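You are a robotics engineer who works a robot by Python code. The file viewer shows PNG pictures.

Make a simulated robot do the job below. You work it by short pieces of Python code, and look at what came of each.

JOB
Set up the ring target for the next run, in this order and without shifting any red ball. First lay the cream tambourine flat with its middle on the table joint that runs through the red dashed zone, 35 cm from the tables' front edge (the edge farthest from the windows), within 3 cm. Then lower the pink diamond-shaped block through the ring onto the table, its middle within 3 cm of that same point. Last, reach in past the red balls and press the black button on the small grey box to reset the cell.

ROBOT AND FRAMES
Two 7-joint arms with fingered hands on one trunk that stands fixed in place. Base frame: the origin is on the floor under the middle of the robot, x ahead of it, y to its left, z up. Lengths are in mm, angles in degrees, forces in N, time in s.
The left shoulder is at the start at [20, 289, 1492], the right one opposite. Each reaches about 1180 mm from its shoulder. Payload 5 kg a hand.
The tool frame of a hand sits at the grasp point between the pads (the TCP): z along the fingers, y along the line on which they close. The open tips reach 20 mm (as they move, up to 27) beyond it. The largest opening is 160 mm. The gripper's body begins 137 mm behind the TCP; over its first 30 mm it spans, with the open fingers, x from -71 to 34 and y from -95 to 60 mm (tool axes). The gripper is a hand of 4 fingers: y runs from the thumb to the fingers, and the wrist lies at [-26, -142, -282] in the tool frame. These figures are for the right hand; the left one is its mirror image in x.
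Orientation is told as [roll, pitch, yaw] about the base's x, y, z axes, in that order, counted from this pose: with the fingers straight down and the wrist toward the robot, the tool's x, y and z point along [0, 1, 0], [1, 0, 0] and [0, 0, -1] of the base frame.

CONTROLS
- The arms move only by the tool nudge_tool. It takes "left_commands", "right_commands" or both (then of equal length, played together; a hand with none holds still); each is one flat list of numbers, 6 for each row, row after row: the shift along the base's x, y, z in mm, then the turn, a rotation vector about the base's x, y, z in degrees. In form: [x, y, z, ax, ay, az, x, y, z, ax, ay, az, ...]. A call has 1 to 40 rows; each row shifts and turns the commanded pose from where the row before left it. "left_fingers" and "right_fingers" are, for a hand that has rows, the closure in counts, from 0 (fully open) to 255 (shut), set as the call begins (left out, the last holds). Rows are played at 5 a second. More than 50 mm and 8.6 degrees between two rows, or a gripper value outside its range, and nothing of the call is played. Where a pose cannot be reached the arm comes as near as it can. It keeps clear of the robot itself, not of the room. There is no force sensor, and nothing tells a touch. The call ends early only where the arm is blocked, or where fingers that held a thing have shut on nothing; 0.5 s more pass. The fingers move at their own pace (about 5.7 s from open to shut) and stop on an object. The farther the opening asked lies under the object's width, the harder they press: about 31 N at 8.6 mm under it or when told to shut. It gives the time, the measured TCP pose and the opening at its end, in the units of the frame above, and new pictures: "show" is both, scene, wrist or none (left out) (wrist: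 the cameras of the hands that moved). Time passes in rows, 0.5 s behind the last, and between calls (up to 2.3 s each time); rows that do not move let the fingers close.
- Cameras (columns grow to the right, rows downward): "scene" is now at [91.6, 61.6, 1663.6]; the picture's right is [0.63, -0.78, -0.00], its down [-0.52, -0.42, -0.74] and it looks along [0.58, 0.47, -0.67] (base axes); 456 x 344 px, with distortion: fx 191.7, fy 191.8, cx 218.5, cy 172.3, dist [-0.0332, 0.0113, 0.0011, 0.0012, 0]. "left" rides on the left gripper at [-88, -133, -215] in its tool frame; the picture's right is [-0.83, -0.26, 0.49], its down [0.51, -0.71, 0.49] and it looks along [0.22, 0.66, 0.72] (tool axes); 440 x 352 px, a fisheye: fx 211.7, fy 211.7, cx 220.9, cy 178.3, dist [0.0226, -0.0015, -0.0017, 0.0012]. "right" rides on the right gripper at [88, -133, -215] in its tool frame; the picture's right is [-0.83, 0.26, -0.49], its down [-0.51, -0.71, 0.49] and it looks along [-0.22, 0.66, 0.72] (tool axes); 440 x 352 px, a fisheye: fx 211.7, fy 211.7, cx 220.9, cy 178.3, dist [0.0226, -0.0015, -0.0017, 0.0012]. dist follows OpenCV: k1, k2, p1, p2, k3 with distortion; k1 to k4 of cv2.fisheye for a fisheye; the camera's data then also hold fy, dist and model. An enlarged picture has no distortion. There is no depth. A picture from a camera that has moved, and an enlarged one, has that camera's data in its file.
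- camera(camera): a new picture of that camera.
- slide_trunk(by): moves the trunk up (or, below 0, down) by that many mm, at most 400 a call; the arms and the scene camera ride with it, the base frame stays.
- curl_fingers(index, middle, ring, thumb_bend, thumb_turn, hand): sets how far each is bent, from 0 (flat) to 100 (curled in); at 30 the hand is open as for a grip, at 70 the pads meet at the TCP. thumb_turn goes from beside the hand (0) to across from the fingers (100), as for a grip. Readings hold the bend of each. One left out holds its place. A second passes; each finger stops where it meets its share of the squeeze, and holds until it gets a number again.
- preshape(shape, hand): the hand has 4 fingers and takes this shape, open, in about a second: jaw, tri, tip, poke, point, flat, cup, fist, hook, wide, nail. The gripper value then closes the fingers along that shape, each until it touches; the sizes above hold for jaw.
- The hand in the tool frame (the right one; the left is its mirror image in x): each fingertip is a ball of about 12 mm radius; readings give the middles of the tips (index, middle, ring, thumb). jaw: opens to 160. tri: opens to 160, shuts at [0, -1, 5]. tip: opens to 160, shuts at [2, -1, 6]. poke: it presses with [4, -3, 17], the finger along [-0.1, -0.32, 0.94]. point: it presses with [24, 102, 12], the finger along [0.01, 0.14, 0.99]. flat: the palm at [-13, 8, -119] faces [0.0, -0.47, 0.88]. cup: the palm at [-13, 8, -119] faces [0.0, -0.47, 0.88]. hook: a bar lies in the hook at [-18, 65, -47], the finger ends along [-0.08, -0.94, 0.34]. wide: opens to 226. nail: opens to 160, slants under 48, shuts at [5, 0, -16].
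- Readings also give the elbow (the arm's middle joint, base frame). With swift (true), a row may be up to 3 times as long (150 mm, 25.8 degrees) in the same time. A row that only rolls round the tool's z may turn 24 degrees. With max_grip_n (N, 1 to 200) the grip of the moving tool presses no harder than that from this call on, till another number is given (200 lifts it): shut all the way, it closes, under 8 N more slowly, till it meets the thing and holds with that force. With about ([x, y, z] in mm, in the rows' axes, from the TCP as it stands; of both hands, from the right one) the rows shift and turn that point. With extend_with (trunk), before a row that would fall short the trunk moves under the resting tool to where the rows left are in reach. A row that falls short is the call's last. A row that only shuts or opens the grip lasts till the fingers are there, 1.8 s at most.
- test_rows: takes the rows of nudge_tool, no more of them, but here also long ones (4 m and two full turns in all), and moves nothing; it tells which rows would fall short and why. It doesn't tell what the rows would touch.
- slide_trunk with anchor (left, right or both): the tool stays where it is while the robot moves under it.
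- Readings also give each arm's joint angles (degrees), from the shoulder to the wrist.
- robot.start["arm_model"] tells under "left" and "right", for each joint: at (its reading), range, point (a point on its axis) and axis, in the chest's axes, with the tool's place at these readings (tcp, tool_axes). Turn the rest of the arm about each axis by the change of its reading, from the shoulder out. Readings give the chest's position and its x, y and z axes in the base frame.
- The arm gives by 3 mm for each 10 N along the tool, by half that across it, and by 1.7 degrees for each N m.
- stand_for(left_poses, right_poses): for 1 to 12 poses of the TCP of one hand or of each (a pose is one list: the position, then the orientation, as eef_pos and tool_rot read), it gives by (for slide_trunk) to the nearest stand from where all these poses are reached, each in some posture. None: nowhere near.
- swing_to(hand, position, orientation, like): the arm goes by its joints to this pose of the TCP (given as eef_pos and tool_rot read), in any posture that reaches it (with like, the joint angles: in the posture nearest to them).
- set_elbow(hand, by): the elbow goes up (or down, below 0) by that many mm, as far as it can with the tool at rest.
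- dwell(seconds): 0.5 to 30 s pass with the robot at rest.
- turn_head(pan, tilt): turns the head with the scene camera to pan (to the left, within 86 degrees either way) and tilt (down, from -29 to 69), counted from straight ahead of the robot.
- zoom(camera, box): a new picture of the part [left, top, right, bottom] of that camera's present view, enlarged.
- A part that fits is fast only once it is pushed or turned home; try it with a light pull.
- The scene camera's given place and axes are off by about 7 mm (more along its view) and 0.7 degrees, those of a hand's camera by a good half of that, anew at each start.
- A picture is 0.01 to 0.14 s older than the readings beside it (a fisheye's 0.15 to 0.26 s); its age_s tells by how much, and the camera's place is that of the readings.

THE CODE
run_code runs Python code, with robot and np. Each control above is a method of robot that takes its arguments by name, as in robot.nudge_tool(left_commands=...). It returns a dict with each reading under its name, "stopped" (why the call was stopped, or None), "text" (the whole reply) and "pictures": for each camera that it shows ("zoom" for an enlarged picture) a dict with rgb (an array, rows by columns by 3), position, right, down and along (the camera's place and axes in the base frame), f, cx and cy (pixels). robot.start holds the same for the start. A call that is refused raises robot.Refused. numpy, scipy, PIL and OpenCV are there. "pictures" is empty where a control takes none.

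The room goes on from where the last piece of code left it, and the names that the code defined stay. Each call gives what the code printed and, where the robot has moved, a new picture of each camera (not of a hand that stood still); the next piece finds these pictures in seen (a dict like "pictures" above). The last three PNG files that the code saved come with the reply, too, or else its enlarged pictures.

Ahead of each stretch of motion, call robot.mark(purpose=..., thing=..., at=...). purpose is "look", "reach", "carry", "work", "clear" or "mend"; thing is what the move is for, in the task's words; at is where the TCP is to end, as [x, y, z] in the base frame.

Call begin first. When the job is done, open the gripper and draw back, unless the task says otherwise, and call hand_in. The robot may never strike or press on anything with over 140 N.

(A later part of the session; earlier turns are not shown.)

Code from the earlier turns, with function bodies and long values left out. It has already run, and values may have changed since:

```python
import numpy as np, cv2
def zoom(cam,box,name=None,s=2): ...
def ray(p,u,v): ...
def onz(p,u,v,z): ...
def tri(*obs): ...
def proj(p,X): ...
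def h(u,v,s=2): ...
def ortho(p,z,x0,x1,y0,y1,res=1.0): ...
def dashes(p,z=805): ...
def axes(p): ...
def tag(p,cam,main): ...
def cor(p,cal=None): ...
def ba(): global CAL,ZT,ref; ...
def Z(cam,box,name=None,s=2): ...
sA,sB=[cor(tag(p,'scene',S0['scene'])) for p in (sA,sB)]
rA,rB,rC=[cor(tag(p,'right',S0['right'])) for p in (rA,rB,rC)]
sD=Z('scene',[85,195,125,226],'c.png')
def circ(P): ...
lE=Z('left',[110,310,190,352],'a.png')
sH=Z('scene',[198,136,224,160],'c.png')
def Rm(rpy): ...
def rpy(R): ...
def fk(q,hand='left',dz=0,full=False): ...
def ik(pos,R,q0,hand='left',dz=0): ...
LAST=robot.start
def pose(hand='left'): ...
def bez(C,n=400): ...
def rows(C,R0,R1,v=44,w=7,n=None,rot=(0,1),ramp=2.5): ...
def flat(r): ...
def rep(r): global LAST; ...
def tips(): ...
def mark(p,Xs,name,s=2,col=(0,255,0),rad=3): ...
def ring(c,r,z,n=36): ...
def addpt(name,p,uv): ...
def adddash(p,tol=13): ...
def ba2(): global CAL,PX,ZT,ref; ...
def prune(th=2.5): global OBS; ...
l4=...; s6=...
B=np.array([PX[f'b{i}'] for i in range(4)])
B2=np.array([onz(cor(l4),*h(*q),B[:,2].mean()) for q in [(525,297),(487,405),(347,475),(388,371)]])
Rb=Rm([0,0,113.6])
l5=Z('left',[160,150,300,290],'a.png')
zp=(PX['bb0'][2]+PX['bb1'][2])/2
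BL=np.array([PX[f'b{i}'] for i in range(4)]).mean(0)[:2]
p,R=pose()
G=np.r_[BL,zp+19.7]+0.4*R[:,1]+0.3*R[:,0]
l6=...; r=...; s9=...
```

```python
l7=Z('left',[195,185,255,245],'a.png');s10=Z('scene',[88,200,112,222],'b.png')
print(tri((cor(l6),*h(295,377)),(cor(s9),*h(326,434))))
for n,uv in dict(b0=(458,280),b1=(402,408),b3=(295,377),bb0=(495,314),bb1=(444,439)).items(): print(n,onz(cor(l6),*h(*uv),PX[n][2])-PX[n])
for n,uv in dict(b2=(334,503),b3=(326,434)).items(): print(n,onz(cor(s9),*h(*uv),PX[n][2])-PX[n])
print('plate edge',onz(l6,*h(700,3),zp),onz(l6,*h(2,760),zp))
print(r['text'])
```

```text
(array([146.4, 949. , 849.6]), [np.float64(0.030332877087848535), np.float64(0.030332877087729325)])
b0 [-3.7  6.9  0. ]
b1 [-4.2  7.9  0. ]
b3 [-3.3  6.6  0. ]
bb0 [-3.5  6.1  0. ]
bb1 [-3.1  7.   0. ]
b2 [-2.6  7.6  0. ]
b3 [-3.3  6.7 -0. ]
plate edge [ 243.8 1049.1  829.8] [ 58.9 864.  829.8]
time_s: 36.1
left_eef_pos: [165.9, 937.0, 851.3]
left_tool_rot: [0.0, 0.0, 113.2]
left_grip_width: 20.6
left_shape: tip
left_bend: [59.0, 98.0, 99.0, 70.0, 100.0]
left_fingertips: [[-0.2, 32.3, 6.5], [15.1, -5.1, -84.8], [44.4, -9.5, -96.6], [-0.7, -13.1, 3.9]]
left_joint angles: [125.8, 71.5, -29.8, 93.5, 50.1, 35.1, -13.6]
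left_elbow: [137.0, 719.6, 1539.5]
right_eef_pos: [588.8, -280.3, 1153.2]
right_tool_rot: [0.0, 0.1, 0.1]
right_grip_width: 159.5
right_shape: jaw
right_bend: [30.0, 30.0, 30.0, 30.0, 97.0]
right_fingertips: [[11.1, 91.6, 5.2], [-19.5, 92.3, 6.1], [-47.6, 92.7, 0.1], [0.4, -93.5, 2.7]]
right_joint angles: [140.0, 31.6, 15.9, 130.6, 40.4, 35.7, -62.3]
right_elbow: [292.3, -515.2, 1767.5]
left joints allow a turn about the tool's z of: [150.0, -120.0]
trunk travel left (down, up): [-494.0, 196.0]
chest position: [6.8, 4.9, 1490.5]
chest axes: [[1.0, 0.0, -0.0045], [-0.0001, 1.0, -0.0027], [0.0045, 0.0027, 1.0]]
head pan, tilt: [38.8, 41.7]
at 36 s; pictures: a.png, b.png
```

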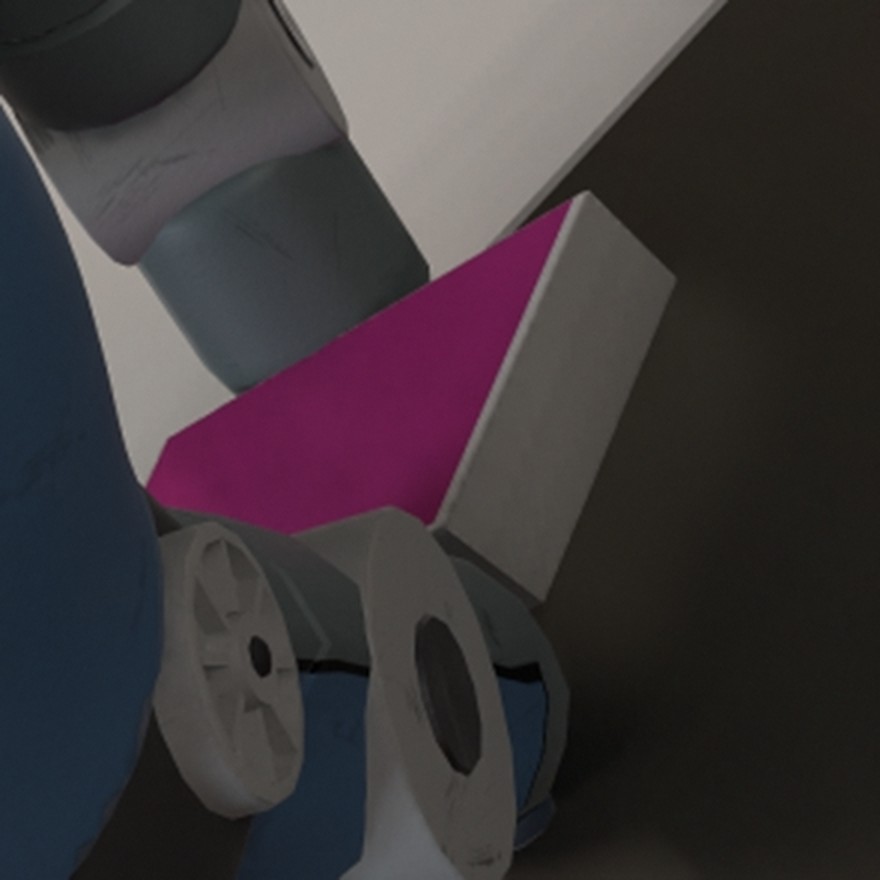

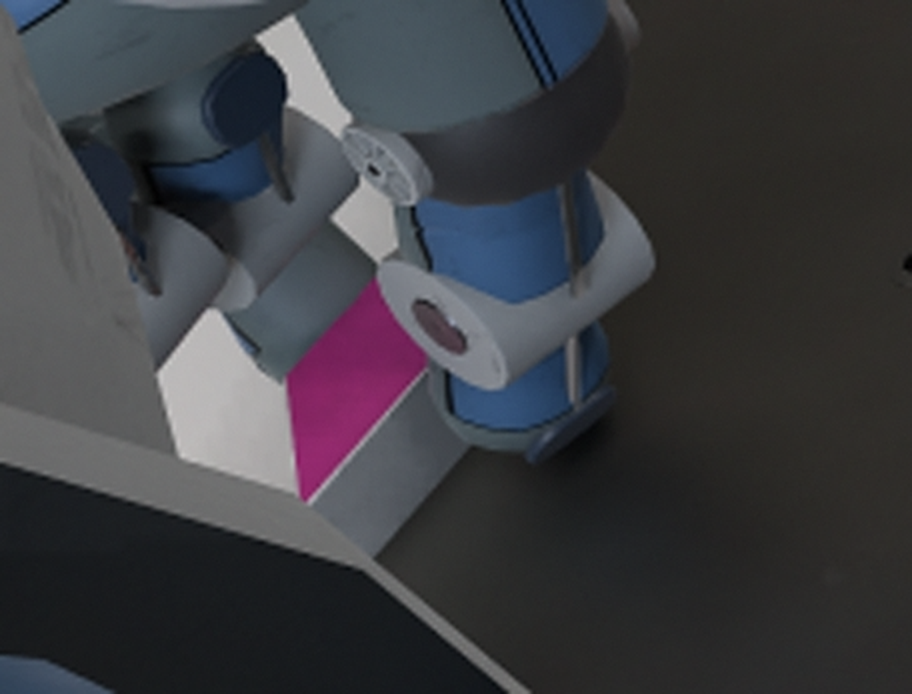

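```python
p,R=pose();pG,RG=p.copy(),R.copy()
robot.mark(purpose='carry',thing='pink diamond-shaped block',at=[794,500,820])
r=rep(robot.nudge_tool(left_commands=[0,0,5,0,0,0, 0,0,8,0,0,0, 1,-1,10,0,0,0, 2,-2,10,0,0,0]))
l8=Z('left',[195,185,255,245],'a.png');s11=Z('scene',[82,190,118,222],'b.png')
```

```text
stopped None t 38.2
  left_eef_pos [169.4, 933.0, 883.2]
  left_tool_rot [-0.1, 0.1, 113.8]
  left_grip_width 22.9
  left_shape tip
  left_bend [60.0, 100.0, 100.0, 69.0, 100.0]
  left_fingertips [[-2.6, 31.3, 6.0], [15.1, -4.4, -91.6], [45.1, -6.8, -102.4], [0.0, -14.9, 3.8]]
  left_joint angles [130.0, 66.4, -36.4, 97.2, 51.4, 32.6, -10.8]
  left_elbow [160.2, 707.8, 1572.1]
  right_eef_pos [588.8, -280.3, 1153.3]
  chest position [7.2, 5.3, 1490.5]
at 38 s; pictures: scene, left, a.png, b.png
```

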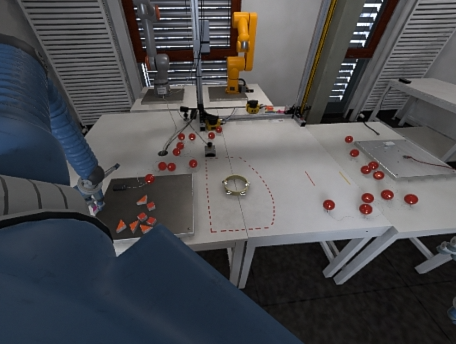

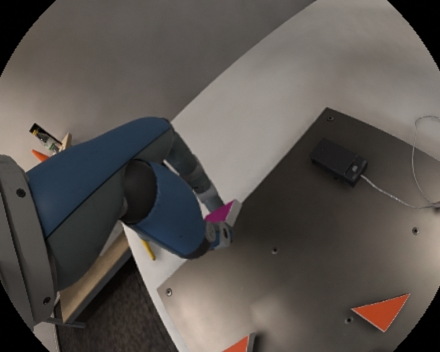

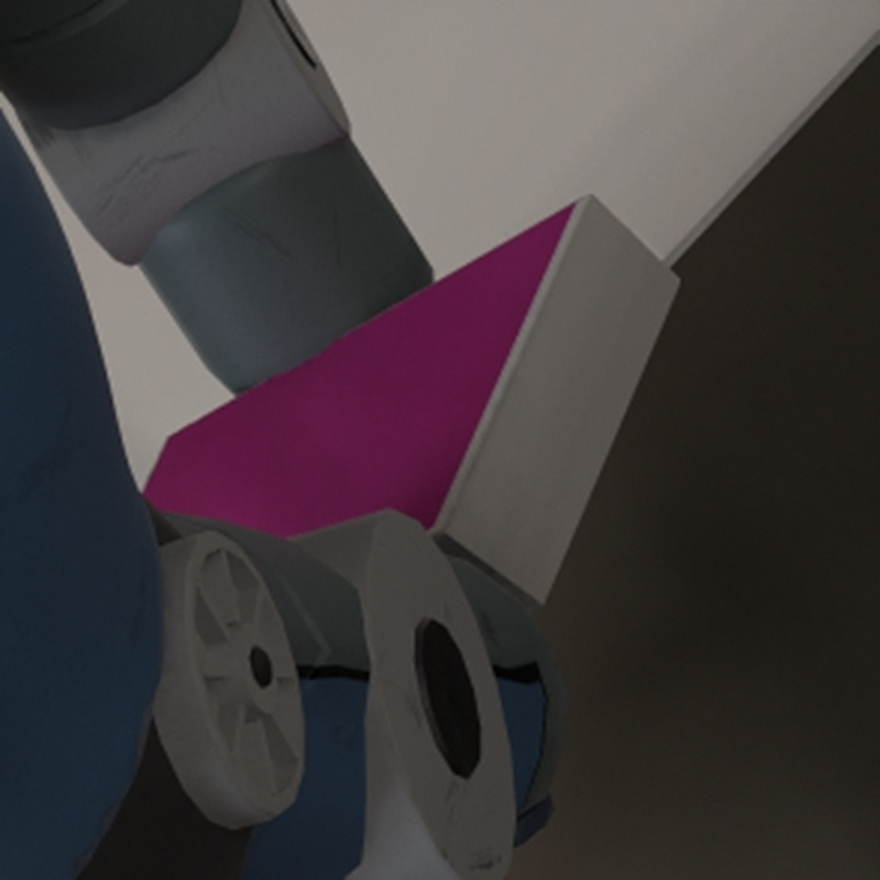

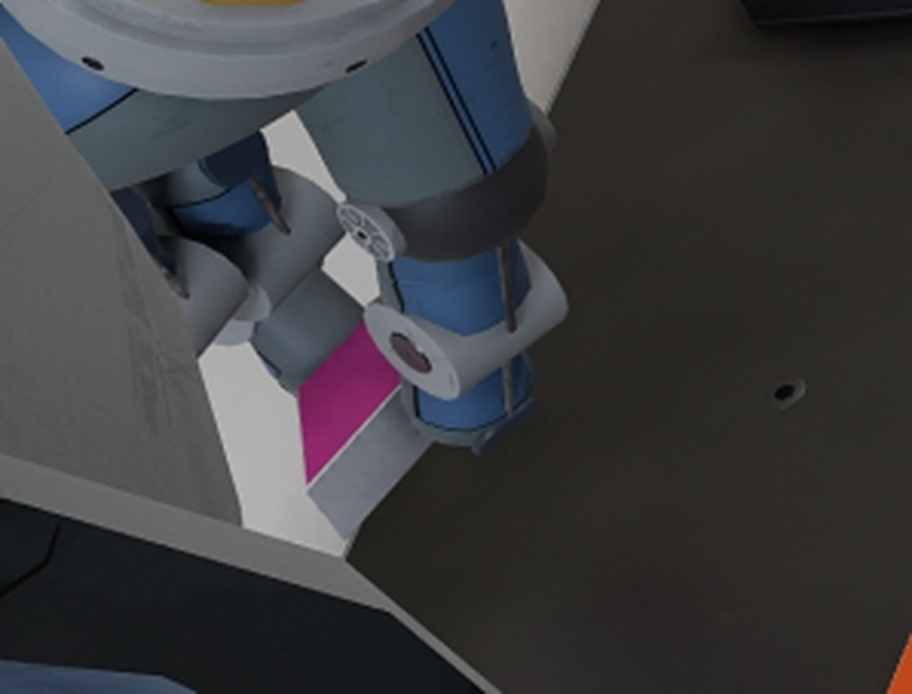

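```python
J=PX['joint'][:2];Jf=(onz(cor(sB),*h(738,495),ZT)+onz(cor(rC),*h(516,766),ZT))[:2]/2
dj=(Jf-J)/np.linalg.norm(Jf-J);TGT=J+350*dj
pp=np.array([onz(cor(s6),*h(*q),ZT+34) for q in [(262,258),(331,422),(575,439),(654,283)]]);RC=circ(pp)[0];print('target',TGT,'ring',circ(pp))
Rp=Rm([0,0,36]);p,R=pose()
E=np.r_[TGT,ZT+21.5]-Rp@np.array([1,7.7,0]);H=E+[0,0,50]
robot.mark(purpose='carry',thing='pink diamond-shaped block',at=flat(E))
L=rows([p,p+[30,-30,150],H+[-60,40,150],H],R,Rp,v=42,rot=(.03,.92),ramp=3)
print(np.cumsum(L,0)[:,:3]+p)
t=robot.test_rows(left_commands=flat(L))['text'];print(t)
if t.startswith('every'):
    r=rep(robot.nudge_tool(left_commands=flat(L)))
    l9=Z('left',[160,150,320,310],'a.png');s12=Z('scene',[205,155,267,205],'b.png');l10=Z('left',[195,185,255,245],'c.png')
```

```text
target [802.6 505.8] ring (array([801.6, 504.4]), np.float64(72.34692739821168))
[[171.8 930.8 892.1]
 [181.8 922.8 911. ]
 [204.7 905.9 933.5]
 [234.3 884.6 951. ]
 [265.8 862.5 963.6]
 [298.1 839.9 972.8]
 [330.9 817.2 979.5]
 [364.  794.4 984.3]
 [397.3 771.5 987.4]
 [430.6 748.7 989. ]
 [464.1 725.8 989.2]
 [497.5 703.  988.1]
 [530.9 680.3 985.6]
 [564.2 657.6 981.8]
 [597.4 635.1 976.6]
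 [630.5 612.7 969.7]
 [663.2 590.5 961. ]
 [695.4 568.7 949.9]
 [726.9 547.5 935.9]
 [756.8 527.3 917.6]
 [780.9 511.1 895.7]
 [793.1 503.  878.1]
 [796.9 500.4 869.9]]
every row is in reach
left fingertips at the last pose, as now bent (base frame): [[822.0, 518.0, 864.0], [784.0, 511.0, 961.0], [764.0, 533.0, 973.0], [785.0, 493.0, 866.0]]
stopped None t 43.3
  left_eef_pos [796.5, 499.3, 870.8]
  left_tool_rot [0.0, 0.0, 35.5]
  left_grip_width 21.4
  left_shape tip
  left_bend [60.0, 100.0, 100.0, 70.0, 100.0]
  left_fingertips [[-2.6, 31.3, 6.0], [15.5, -3.8, -92.1], [44.4, -5.6, -103.7], [-0.1, -14.2, 5.4]]
  left_joint angles [98.1, 14.7, 0.5, 73.0, 53.7, 18.1, -36.6]
  left_elbow [451.9, 401.5, 1518.7]
  right_eef_pos [586.6, -279.7, 1153.4]
  chest position [11.5, 0.8, 1491.4]
at 43 s; pictures: scene, left, a.png, b.png, c.png
```

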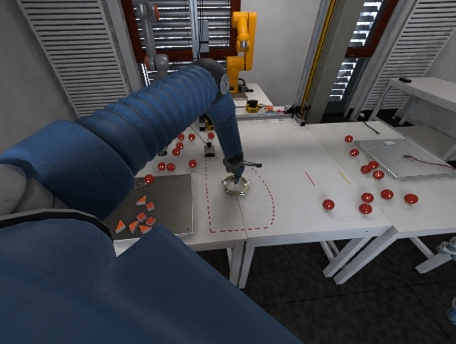

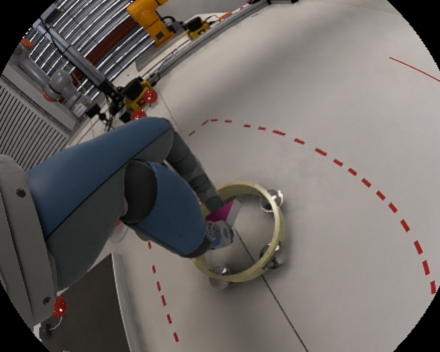

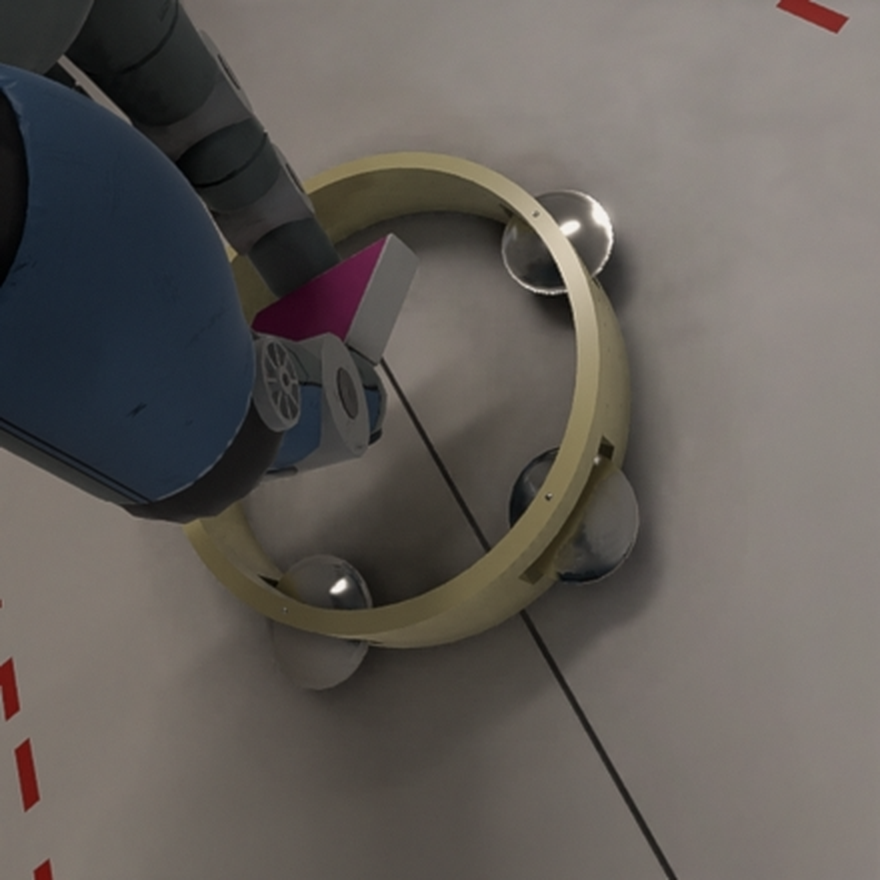

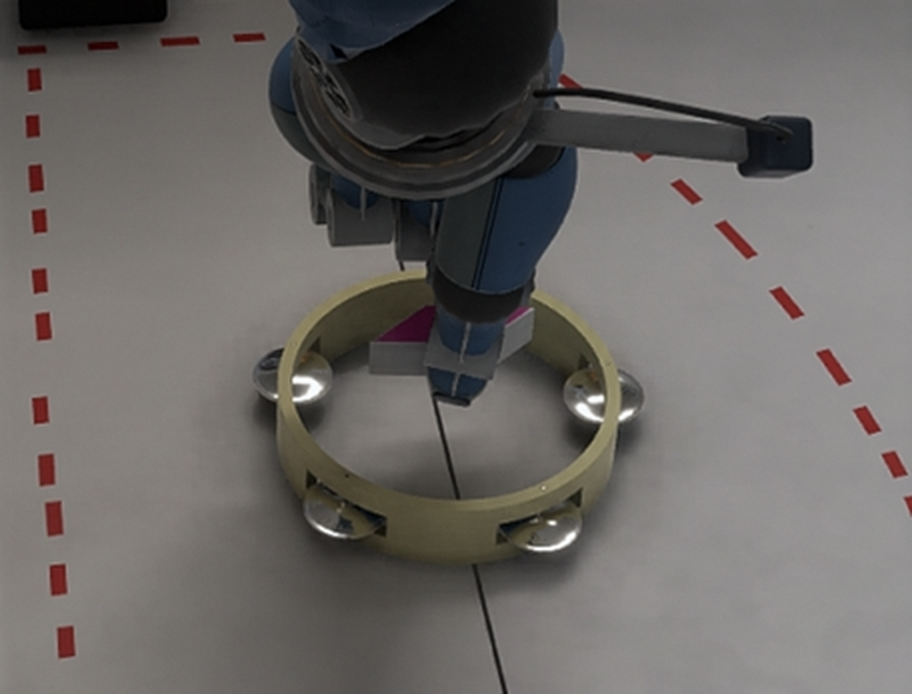

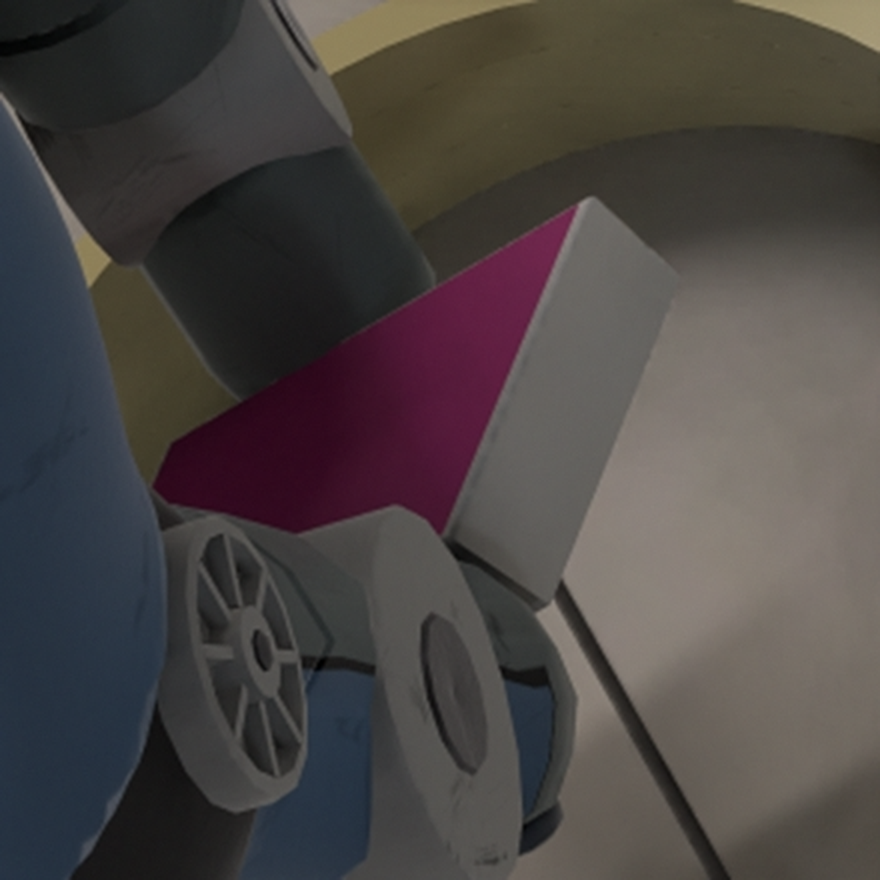

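```python
pp=np.array([onz(l9,*h(*q),ZT+34) for q in [(286,609),(549,496),(536,214)]]);print(circ(pp))
p,R=pose();E[2]=820.3
r=rep(robot.nudge_tool(left_commands=flat(rows([p,E],R,R,v=12,ramp=3))))
print(tips())
l9=Z('left',[160,150,320,310],'a.png');s12=Z('scene',[205,155,267,205],'b.png');l10=Z('left',[195,185,255,245],'c.png')
```

```text
(array([802.9, 503.7]), np.float64(72.12609870285836))
stopped None t 45.1
  left_eef_pos [797.8, 501.5, 822.1]
  left_tool_rot [-0.1, -0.2, 35.5]
  left_grip_width 21.4
  left_shape tip
  left_bend [60.0, 100.0, 100.0, 70.0, 100.0]
  left_fingertips [[-1.8, 30.6, 6.1], [15.5, -3.8, -92.1], [44.4, -5.6, -103.7], [-0.1, -14.2, 5.4]]
  left_joint angles [91.4, 14.3, 1.4, 66.2, 53.2, 17.6, -35.5]
  left_elbow [452.5, 397.4, 1467.0]
  right_eef_pos [586.7, -279.7, 1153.5]
  chest position [11.3, 0.6, 1491.5]
[[823.8 517.8 816.1]
 [785.4 511.9 914.2]
 [767.1 534.3 925.7]
 [786.3 493.2 816.7]]
at 45 s; pictures: scene, left, a.png, b.png, c.png
```

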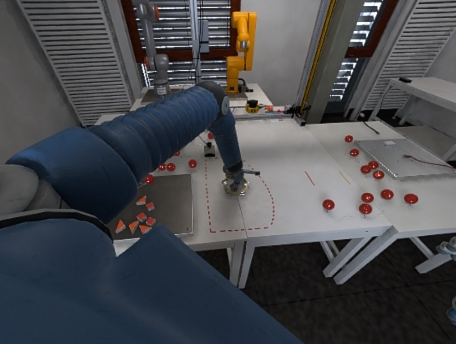

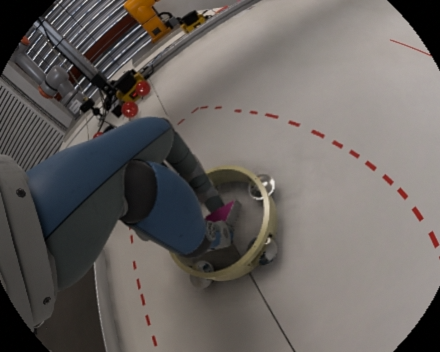

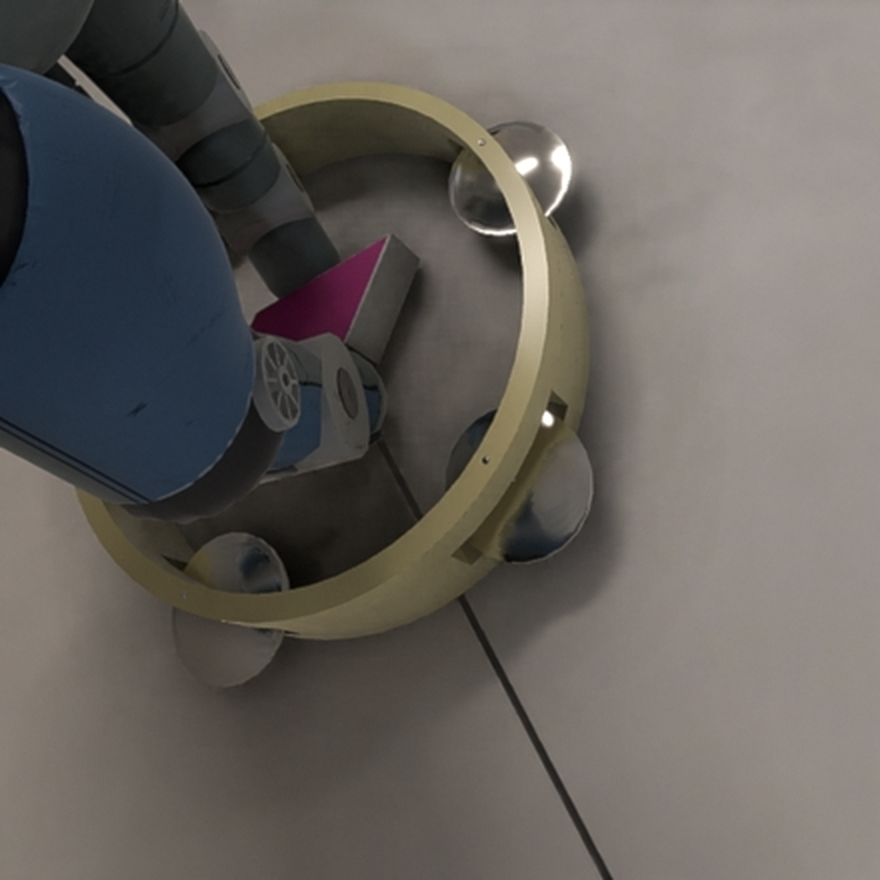

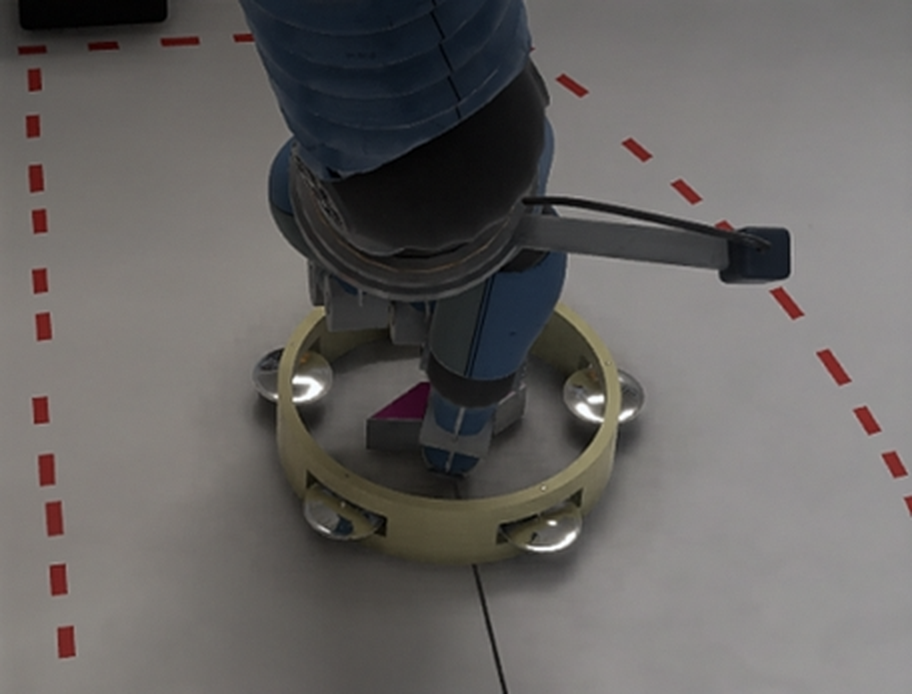

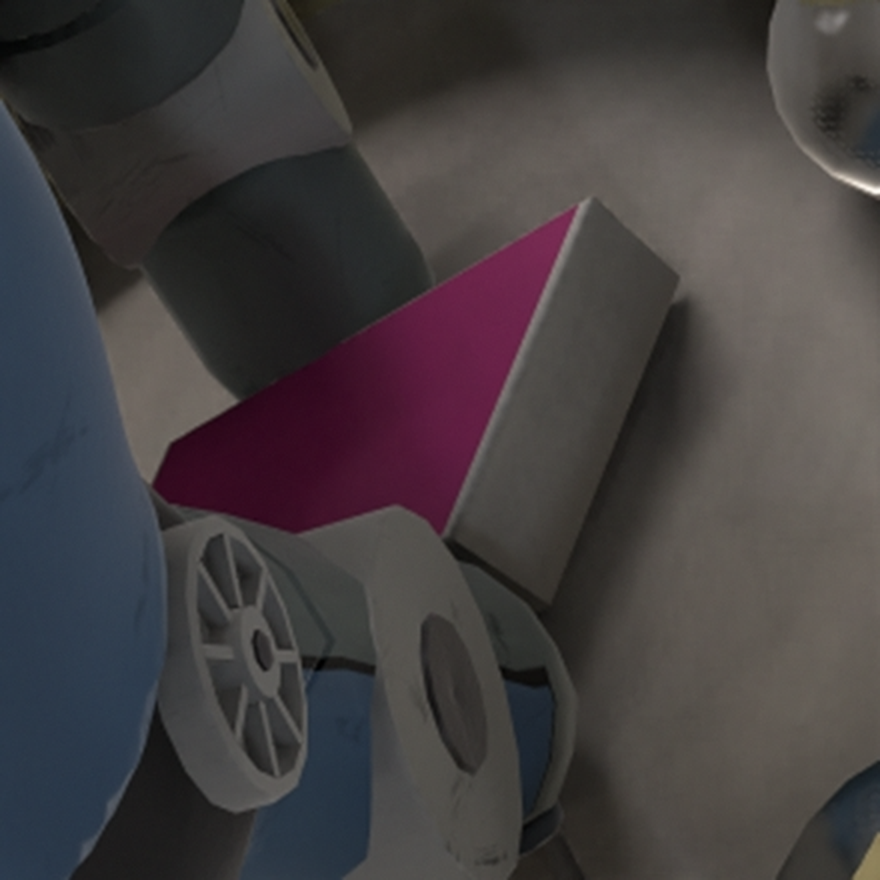

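```python
r=rep(robot.nudge_tool(left_commands=[0,0,-1.8,0,0,0]))
robot.mark(purpose='clear',thing='pink diamond-shaped block',at=[805,520,930])
r=rep(robot.nudge_tool(left_commands=[0]*6,left_fingers=178))
print(tips())
l9=Z('left',[160,150,320,310],'a.png');s12=Z('scene',[205,155,267,205],'b.png')
BC=(PX['bs0']+PX['bs2'])/2;print('box centre',BC)
for p_,uv in ((sH,(415,208)),(sB,(451,281)),(rC,(220,555))):
    o,d=ray(cor(p_),*h(*uv));t=(BC[:2]-o[:2])@d[:2]/(d[:2]@d[:2]);print(o+t*d)
q=np.array(LAST['left_joint angles'])
for dz in (-200,-250,-300):
    for pit in (-25,-30,-35):
        Rk=Rm([0,pit,36]);qq,e=ik(np.r_[BC[:2],885]-Rk@[-4,-3,17],Rk,q,dz=dz);print(dz,pit,qq,round(e,1))
```

```text
stopped None t 45.8
  left_eef_pos [798.0, 501.3, 822.0]
  left_tool_rot [-0.1, -0.2, 35.5]
  left_grip_width 21.2
  left_shape tip
  left_bend [60.0, 100.0, 100.0, 70.0, 100.0]
  left_fingertips [[-1.8, 30.6, 6.1], [15.5, -3.8, -92.1], [44.4, -5.6, -103.7], [-0.1, -14.2, 5.4]]
  left_joint angles [91.2, 14.2, 1.2, 65.9, 53.5, 17.3, -35.6]
  left_elbow [454.5, 400.6, 1465.9]
  right_eef_pos [586.7, -280.1, 1153.2]
  chest position [11.1, -0.3, 1491.6]
stopped None t 47.9
  left_eef_pos [799.6, 500.4, 820.8]
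  left_tool_rot [-0.1, -0.5, 35.5]
  left_grip_width 44.3
  left_shape tip
  left_bend [60.0, 98.0, 100.0, 60.0, 100.0]
  left_fingertips [[-0.8, 32.5, 4.7], [15.8, -7.1, -85.1], [45.9, -9.7, -97.3], [-0.6, -27.1, 2.8]]
  left_joint angles [91.1, 14.4, 1.8, 65.9, 52.4, 17.9, -35.1]
  left_elbow [453.9, 398.7, 1470.2]
  right_eef_pos [586.9, -279.9, 1153.3]
  chest position [12.3, 0.5, 1490.0]
[[826.6 518.6 816.4]
 [784.  508.8 905.8]
 [764.3 531.8 917.9]
 [777.9 484.2 817.8]]
box centre [958.3 849.3 858.1]
[958.6 848.9 895.2]
[958.7 848.9 896. ]
[957.9 849.5 896.3]
-200 -25 [ 84.4  26.  -31.2  19.3  46.9  -7.2 -11.2] 0.1
-200 -30 [ 90.1  32.6   5.   30.5  33.5   9.2 -36.5] 0.0
-200 -35 [ 90.8  33.9   8.3  35.9  15.3  18.3 -22.2] 0.0
-250 -25 [ 93.6  25.4 -26.4  29.1  49.8  -5.4 -23.6] 0.0
-250 -30 [ 98.   33.    2.1  37.4  34.9   9.9 -39.1] 0.0
-250 -35 [ 98.4  35.3   7.5  42.4  17.3  19.  -27.6] 0.0
-300 -25 [ 99.6  24.6 -27.8  33.7  48.8  -6.5 -24.5] 0.0
-300 -30 [104.3  32.   -3.1  41.6  39.4   8.7 -41.7] 0.0
-300 -35 [105.   35.7   5.3  46.7  21.   18.4 -32.5] 0.0
at 48 s; pictures: scene, left, a.png, b.png
```

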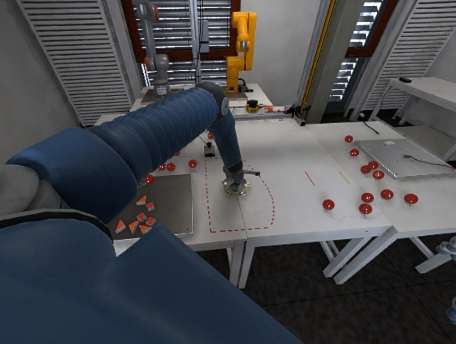

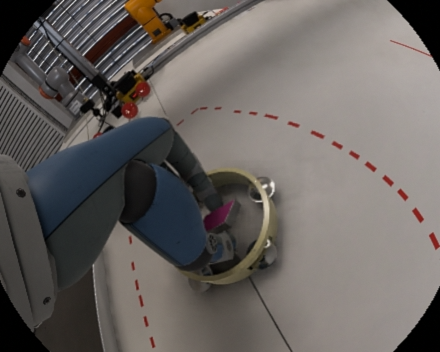

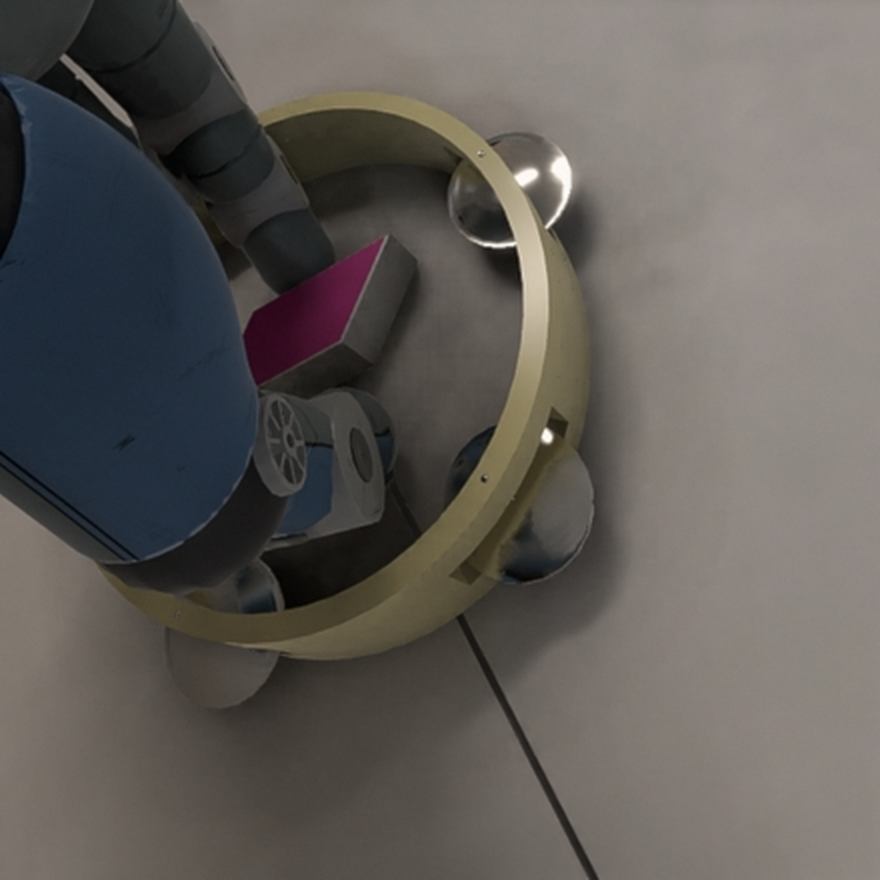

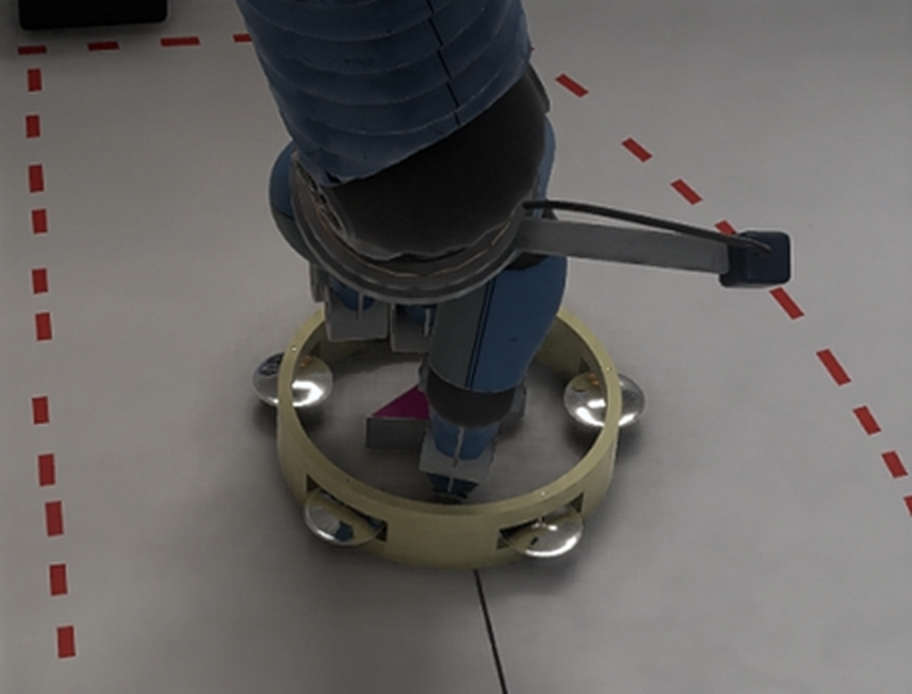

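```python
p,R=pose();y=R[:,1].copy();y[2]=0
L=np.array([np.r_[4*y+[0,0,3],0,0,0],np.r_[2*y+[0,0,9],0,0,0],[0,0,16,0,0,0],[0,0,24,0,0,0],[1,3,28,0,0,0],[2,7,20,0,0,0],[2,6,9,0,0,0]])
r=rep(robot.nudge_tool(left_commands=flat(L)))
l9=Z('left',[170,170,330,330],'a.png');s12=Z('scene',[205,155,267,205],'b.png')
```

```text
stopped None t 50.7
  left_eef_pos [805.1, 521.9, 924.6]
  left_tool_rot [-0.1, -0.3, 35.6]
  left_grip_width 47.9
  left_shape tip
  left_bend [57.0, 93.0, 95.0, 58.0, 100.0]
  left_fingertips [[-0.2, 37.3, 7.1], [16.0, -6.2, -73.9], [44.4, -10.5, -87.4], [-0.5, -37.2, 4.9]]
  left_joint angles [103.8, 14.6, -3.3, 75.6, 57.0, 14.9, -39.5]
  left_elbow [446.8, 407.8, 1562.0]
  right_eef_pos [586.9, -279.4, 1153.3]
  chest position [12.3, 0.9, 1489.8]
at 51 s; pictures: scene, left, a.png, b.png
```

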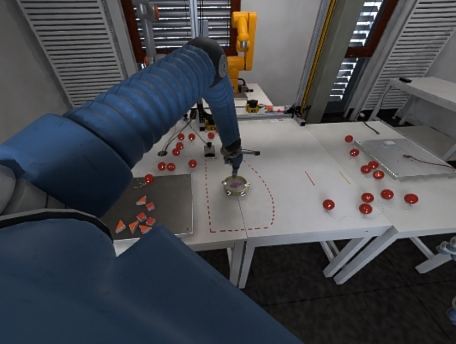

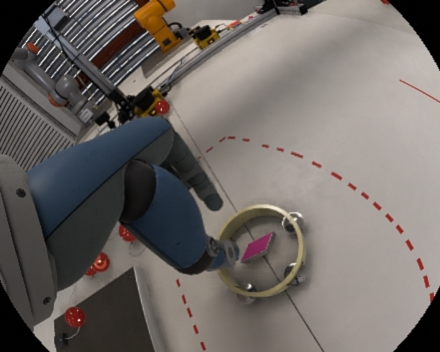

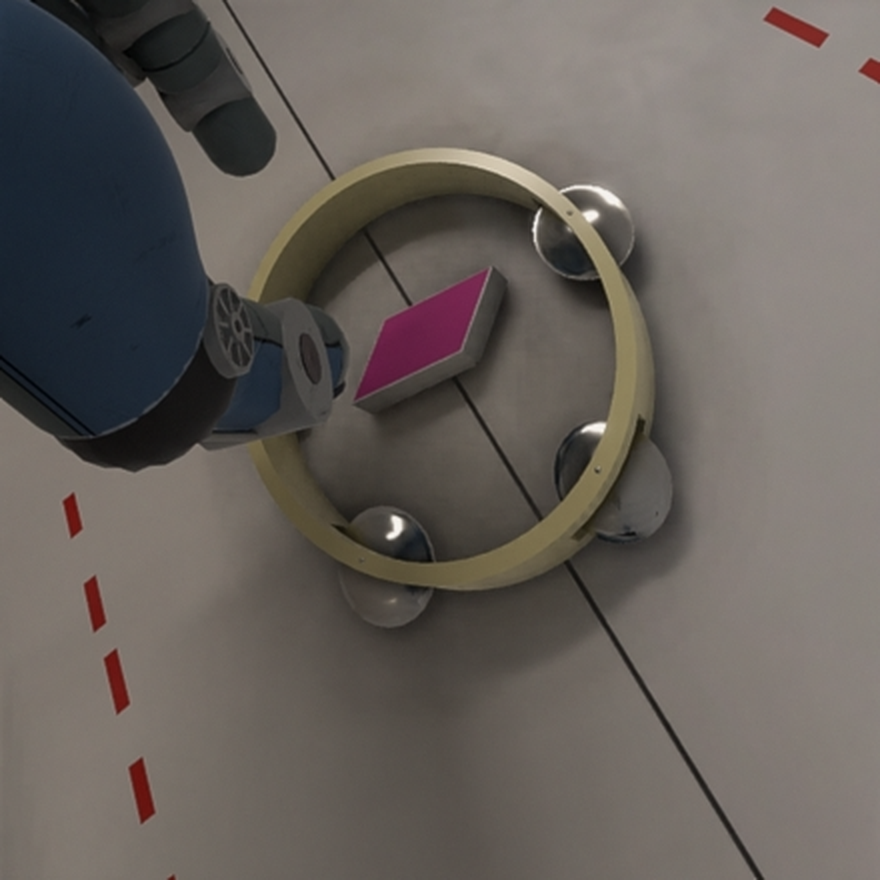

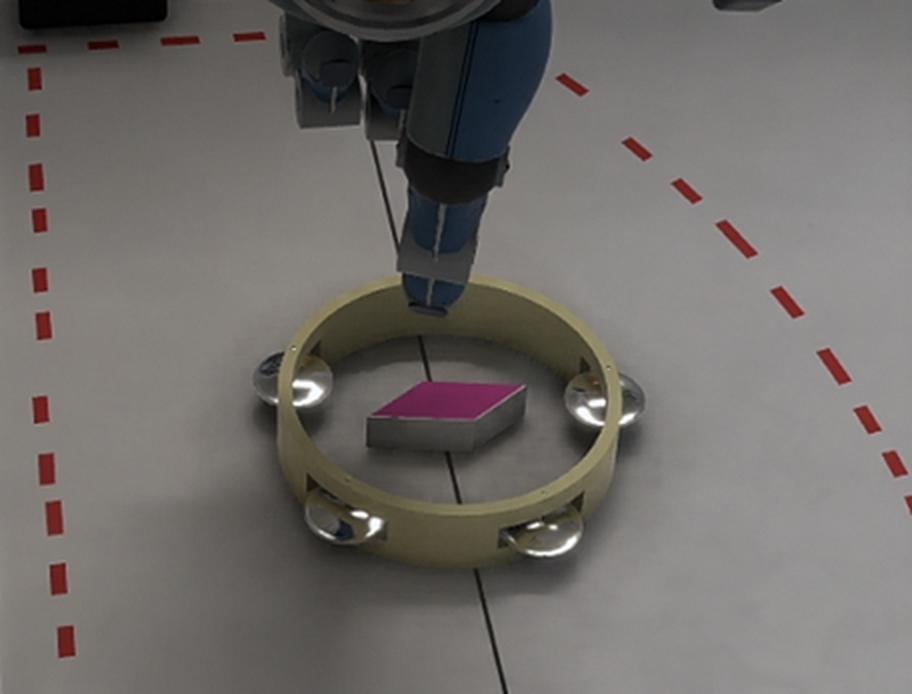

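```python
pp=np.array([onz(s12,*h(*q),ZT+34) for q in [(293,349),(347,480),(544,493),(609,368)]]);RC=circ(pp)[0]
bc=np.mean([onz(s12,*h(*q),ZT+20) for q in [(366,418),(527,384)]],0)[:2]
nj=np.array([-dj[1],dj[0]])
print('ring along/across',(RC-J)@dj,(RC-J)@nj,'block',(bc-J)@dj,(bc-J)@nj)
BT=np.array([958.4,849.1,896.]);Rk=Rm([0,-29,36]);TIP=np.array([-4,-3,17.])
H=BT+[0,0,30]-Rk@TIP
robot.mark(purpose='reach',thing='black button on the small grey box',at=flat(BT-Rk@TIP))
r=rep(robot.preshape(shape='poke',hand='left'))
r=rep(robot.slide_trunk(by=-270,anchor='left'))
p,R=pose()
L=rows([p,p+[50,70,40],H+[-10,-60,45],H],R,Rk,v=38,rot=(0,.85),ramp=3)
print(np.cumsum(L,0)[:,:3]+p)
t=robot.test_rows(left_commands=flat(np.r_[L,[[0,0,-45,0,0,0]]]))['text'];print(t)
if t.startswith('every'):
    r=rep(robot.nudge_tool(left_commands=flat(L)));print(tips())
    l11=Z('left',[160,150,320,310],'a.png')
    m=robot.camera(camera='scene')['pictures']['scene'];u,v=proj(m,BT)[0];bx=[int(u-35),int(v-30),int(u+35),int(v+25)]
    s13=Z('scene',bx,'b.png')
```

```text
ring along/across 345.93071245627664 -0.29685694193378265 block 351.28077464844523 -0.9836145115453498
stopped None t 52.3
  left_eef_pos [805.4, 522.3, 925.4]
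  left_tool_rot [0.0, -0.1, 35.5]
  left_grip_width 0.1
  left_shape poke
  left_bend [71.0, 90.0, 93.0, 100.0, 85.0]
  left_fingertips [[-5.9, -0.8, 3.5], [15.8, -5.1, -65.5], [44.9, -10.9, -82.9], [-26.1, 1.6, -56.7]]
  left_joint angles [103.9, 14.4, -3.6, 75.6, 57.4, 14.5, -39.7]
  left_elbow [448.6, 401.8, 1560.3]
  right_eef_pos [586.8, -279.7, 1153.3]
  chest position [12.2, 0.5, 1489.8]
stopped None t 56.5
  left_eef_pos [804.5, 522.4, 924.5]
  left_tool_rot [0.0, -0.1, 35.6]
  left_grip_width 0.1
  left_shape poke
  left_bend [71.0, 93.0, 95.0, 100.0, 100.0]
  left_fingertips [[-4.2, 1.0, 4.5], [15.3, -4.6, -73.9], [44.6, -11.7, -87.3], [-11.3, -5.1, -64.6]]
  left_joint angles [116.1, 4.9, -16.7, 84.6, 59.3, 4.0, -32.5]
  left_elbow [435.2, 337.9, 1537.6]
  right_eef_pos [587.9, -280.6, 1016.0]
  chest position [10.8, 1.0, 1367.9]
[[808.8 528.6 927.8]
 [819.  544.4 934.9]
 [834.4 570.9 944.1]
 [850.7 601.3 952.1]
 [866.4 632.5 958.3]
 [881.5 664.3 962.8]
 [896.1 696.5 965.8]
 [910.2 729.1 967. ]
 [923.5 761.9 966.1]
 [935.8 794.9 962.3]
 [945.5 824.4 954.8]
 [950.2 842.2 946.8]
 [951.5 849.  942.3]]
left hand would fall short: row 14 (row 14: the arm is stretched; short by 29.0 mm and 0.0 degrees; the last pose is in reach with the trunk moved by -50.0 mm; with extend_with the robot looks for a place from which the rows are in reach)
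left fingertips at the last pose, as now bent (base frame): [[959.0, 845.0, 895.0], [911.0, 836.0, 961.0], [884.0, 853.0, 969.0], [930.0, 817.0, 953.0]]
at 57 s; pictures: scene, right, left
```

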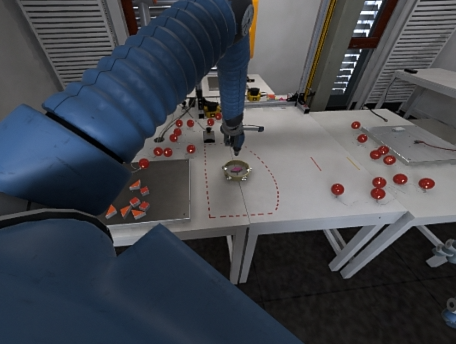

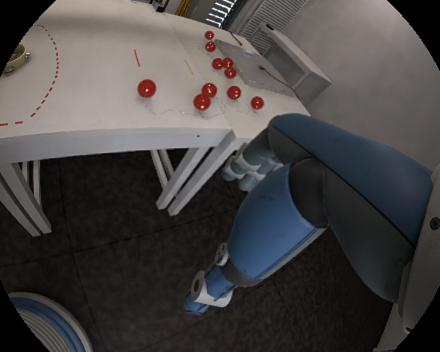

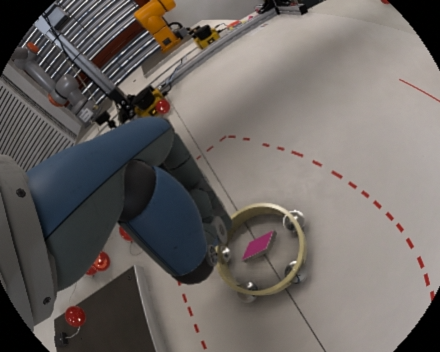

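```python
print(r['text'])
c=robot.camera(camera='scene');print(c['text']);print(c['pictures']['scene']['position'])
```

```text
time_s: 56.5
left_eef_pos: [804.5, 522.4, 924.5]
left_tool_rot: [0.0, -0.1, 35.6]
left_grip_width: 0.1
left_shape: poke
left_bend: [71.0, 93.0, 95.0, 100.0, 100.0]
left_fingertips: [[-4.2, 1.0, 4.5], [15.3, -4.6, -73.9], [44.6, -11.7, -87.3], [-11.3, -5.1, -64.6]]
left_joint angles: [116.1, 4.9, -16.7, 84.6, 59.3, 4.0, -32.5]
left_elbow: [435.2, 337.9, 1537.6]
right_eef_pos: [587.9, -280.6, 1016.0]
right_tool_rot: [0.2, 0.2, 0.2]
right_grip_width: 159.5
right_shape: jaw
right_bend: [30.0, 30.0, 30.0, 30.0, 97.0]
right_fingertips: [[11.1, 91.6, 5.2], [-19.5, 92.3, 6.1], [-47.6, 92.7, 0.1], [0.4, -93.5, 2.7]]
right_joint angles: [137.9, 32.5, 16.9, 130.8, 38.2, 37.6, -61.3]
right_elbow: [300.4, -520.8, 1633.3]
right hand out of reach, approached as far as the arm can: row 1
trunk travel left (down, up): [-372.0, 318.0]
chest position: [10.8, 1.0, 1367.9]
chest axes: [[1.0, 0.0, -0.008], [0.0, 1.0, -0.0002], [0.008, 0.0002, 1.0]]
head pan, tilt: [38.8, 41.7]
taken
[  92.5   56.6 1542.2]
at 57 s; pictures: none, as the robot has not moved
```

```python
r=rep(robot.slide_trunk(by=-125,anchor='left'));print([l for l in r['text'].split('\n') if 'reach' in l or 'short' in l])
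p,R=pose()
L=rows([p,p+[50,70,40],H+[-10,-60,45],H],R,Rk,v=38,rot=(0,.85),ramp=3)
t=robot.test_rows(left_commands=flat(np.r_[L,[[0,0,-48,0,0,0]]]))['text'];print(t)
if t.startswith('every'):
    r=rep(robot.nudge_tool(left_commands=flat(L)));print(tips())
    l11=Z('left',[160,150,320,310],'a.png')
    m=robot.camera(camera='scene')['pictures']['scene'];u,v=proj(m,BT)[0];bx=[int(u-25),int(v-25),int(u+30),int(v+18)]
    s13=Z('scene',bx,'b.png')
```

```text
stopped None t 59.0
  left_eef_pos [803.9, 521.5, 927.3]
  left_tool_rot [0.0, -0.2, 35.6]
  left_grip_width 0.1
  left_shape poke
  left_bend [71.0, 93.0, 95.0, 100.0, 100.0]
  left_fingertips [[-4.9, 2.5, 5.4], [15.3, -4.6, -73.9], [44.6, -11.7, -87.3], [-11.3, -5.1, -64.6]]
  left_joint angles [124.1, -6.1, -30.1, 88.4, 60.6, -11.1, -26.0]
  left_elbow [405.2, 259.7, 1470.1]
  right_eef_pos [587.8, -280.5, 892.9]
  chest position [9.9, 0.3, 1244.3]
[]
every row is in reach
left fingertips at the last pose, as now bent (base frame): [[960.0, 846.0, 889.0], [912.0, 837.0, 955.0], [885.0, 854.0, 963.0], [931.0, 818.0, 947.0]]
stopped None t 62.2
  left_eef_pos [952.8, 848.2, 941.0]
  left_tool_rot [0.0, -28.8, 35.6]
  left_grip_width 0.1
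  left_shape poke
  left_bend [71.0, 93.0, 95.0, 100.0, 100.0]
  left_fingertips [[-4.9, 2.5, 5.4], [15.3, -4.6, -73.9], [44.6, -11.7, -87.3], [-11.3, -5.1, -64.6]]
  left_joint angles [104.7, 32.2, -3.5, 43.2, 33.7, 8.7, -35.9]
  left_elbow [392.9, 532.4, 1307.2]
  right_eef_pos [587.4, -279.9, 891.7]
  chest position [9.9, 2.6, 1245.2]
[[ 959.5  847.   937.5]
 [ 911.7  837.6 1003.5]
 [ 884.3  854.  1011.9]
 [ 930.4  818.3  995.2]]
at 62 s; pictures: scene, right, left, a.png, b.png
```

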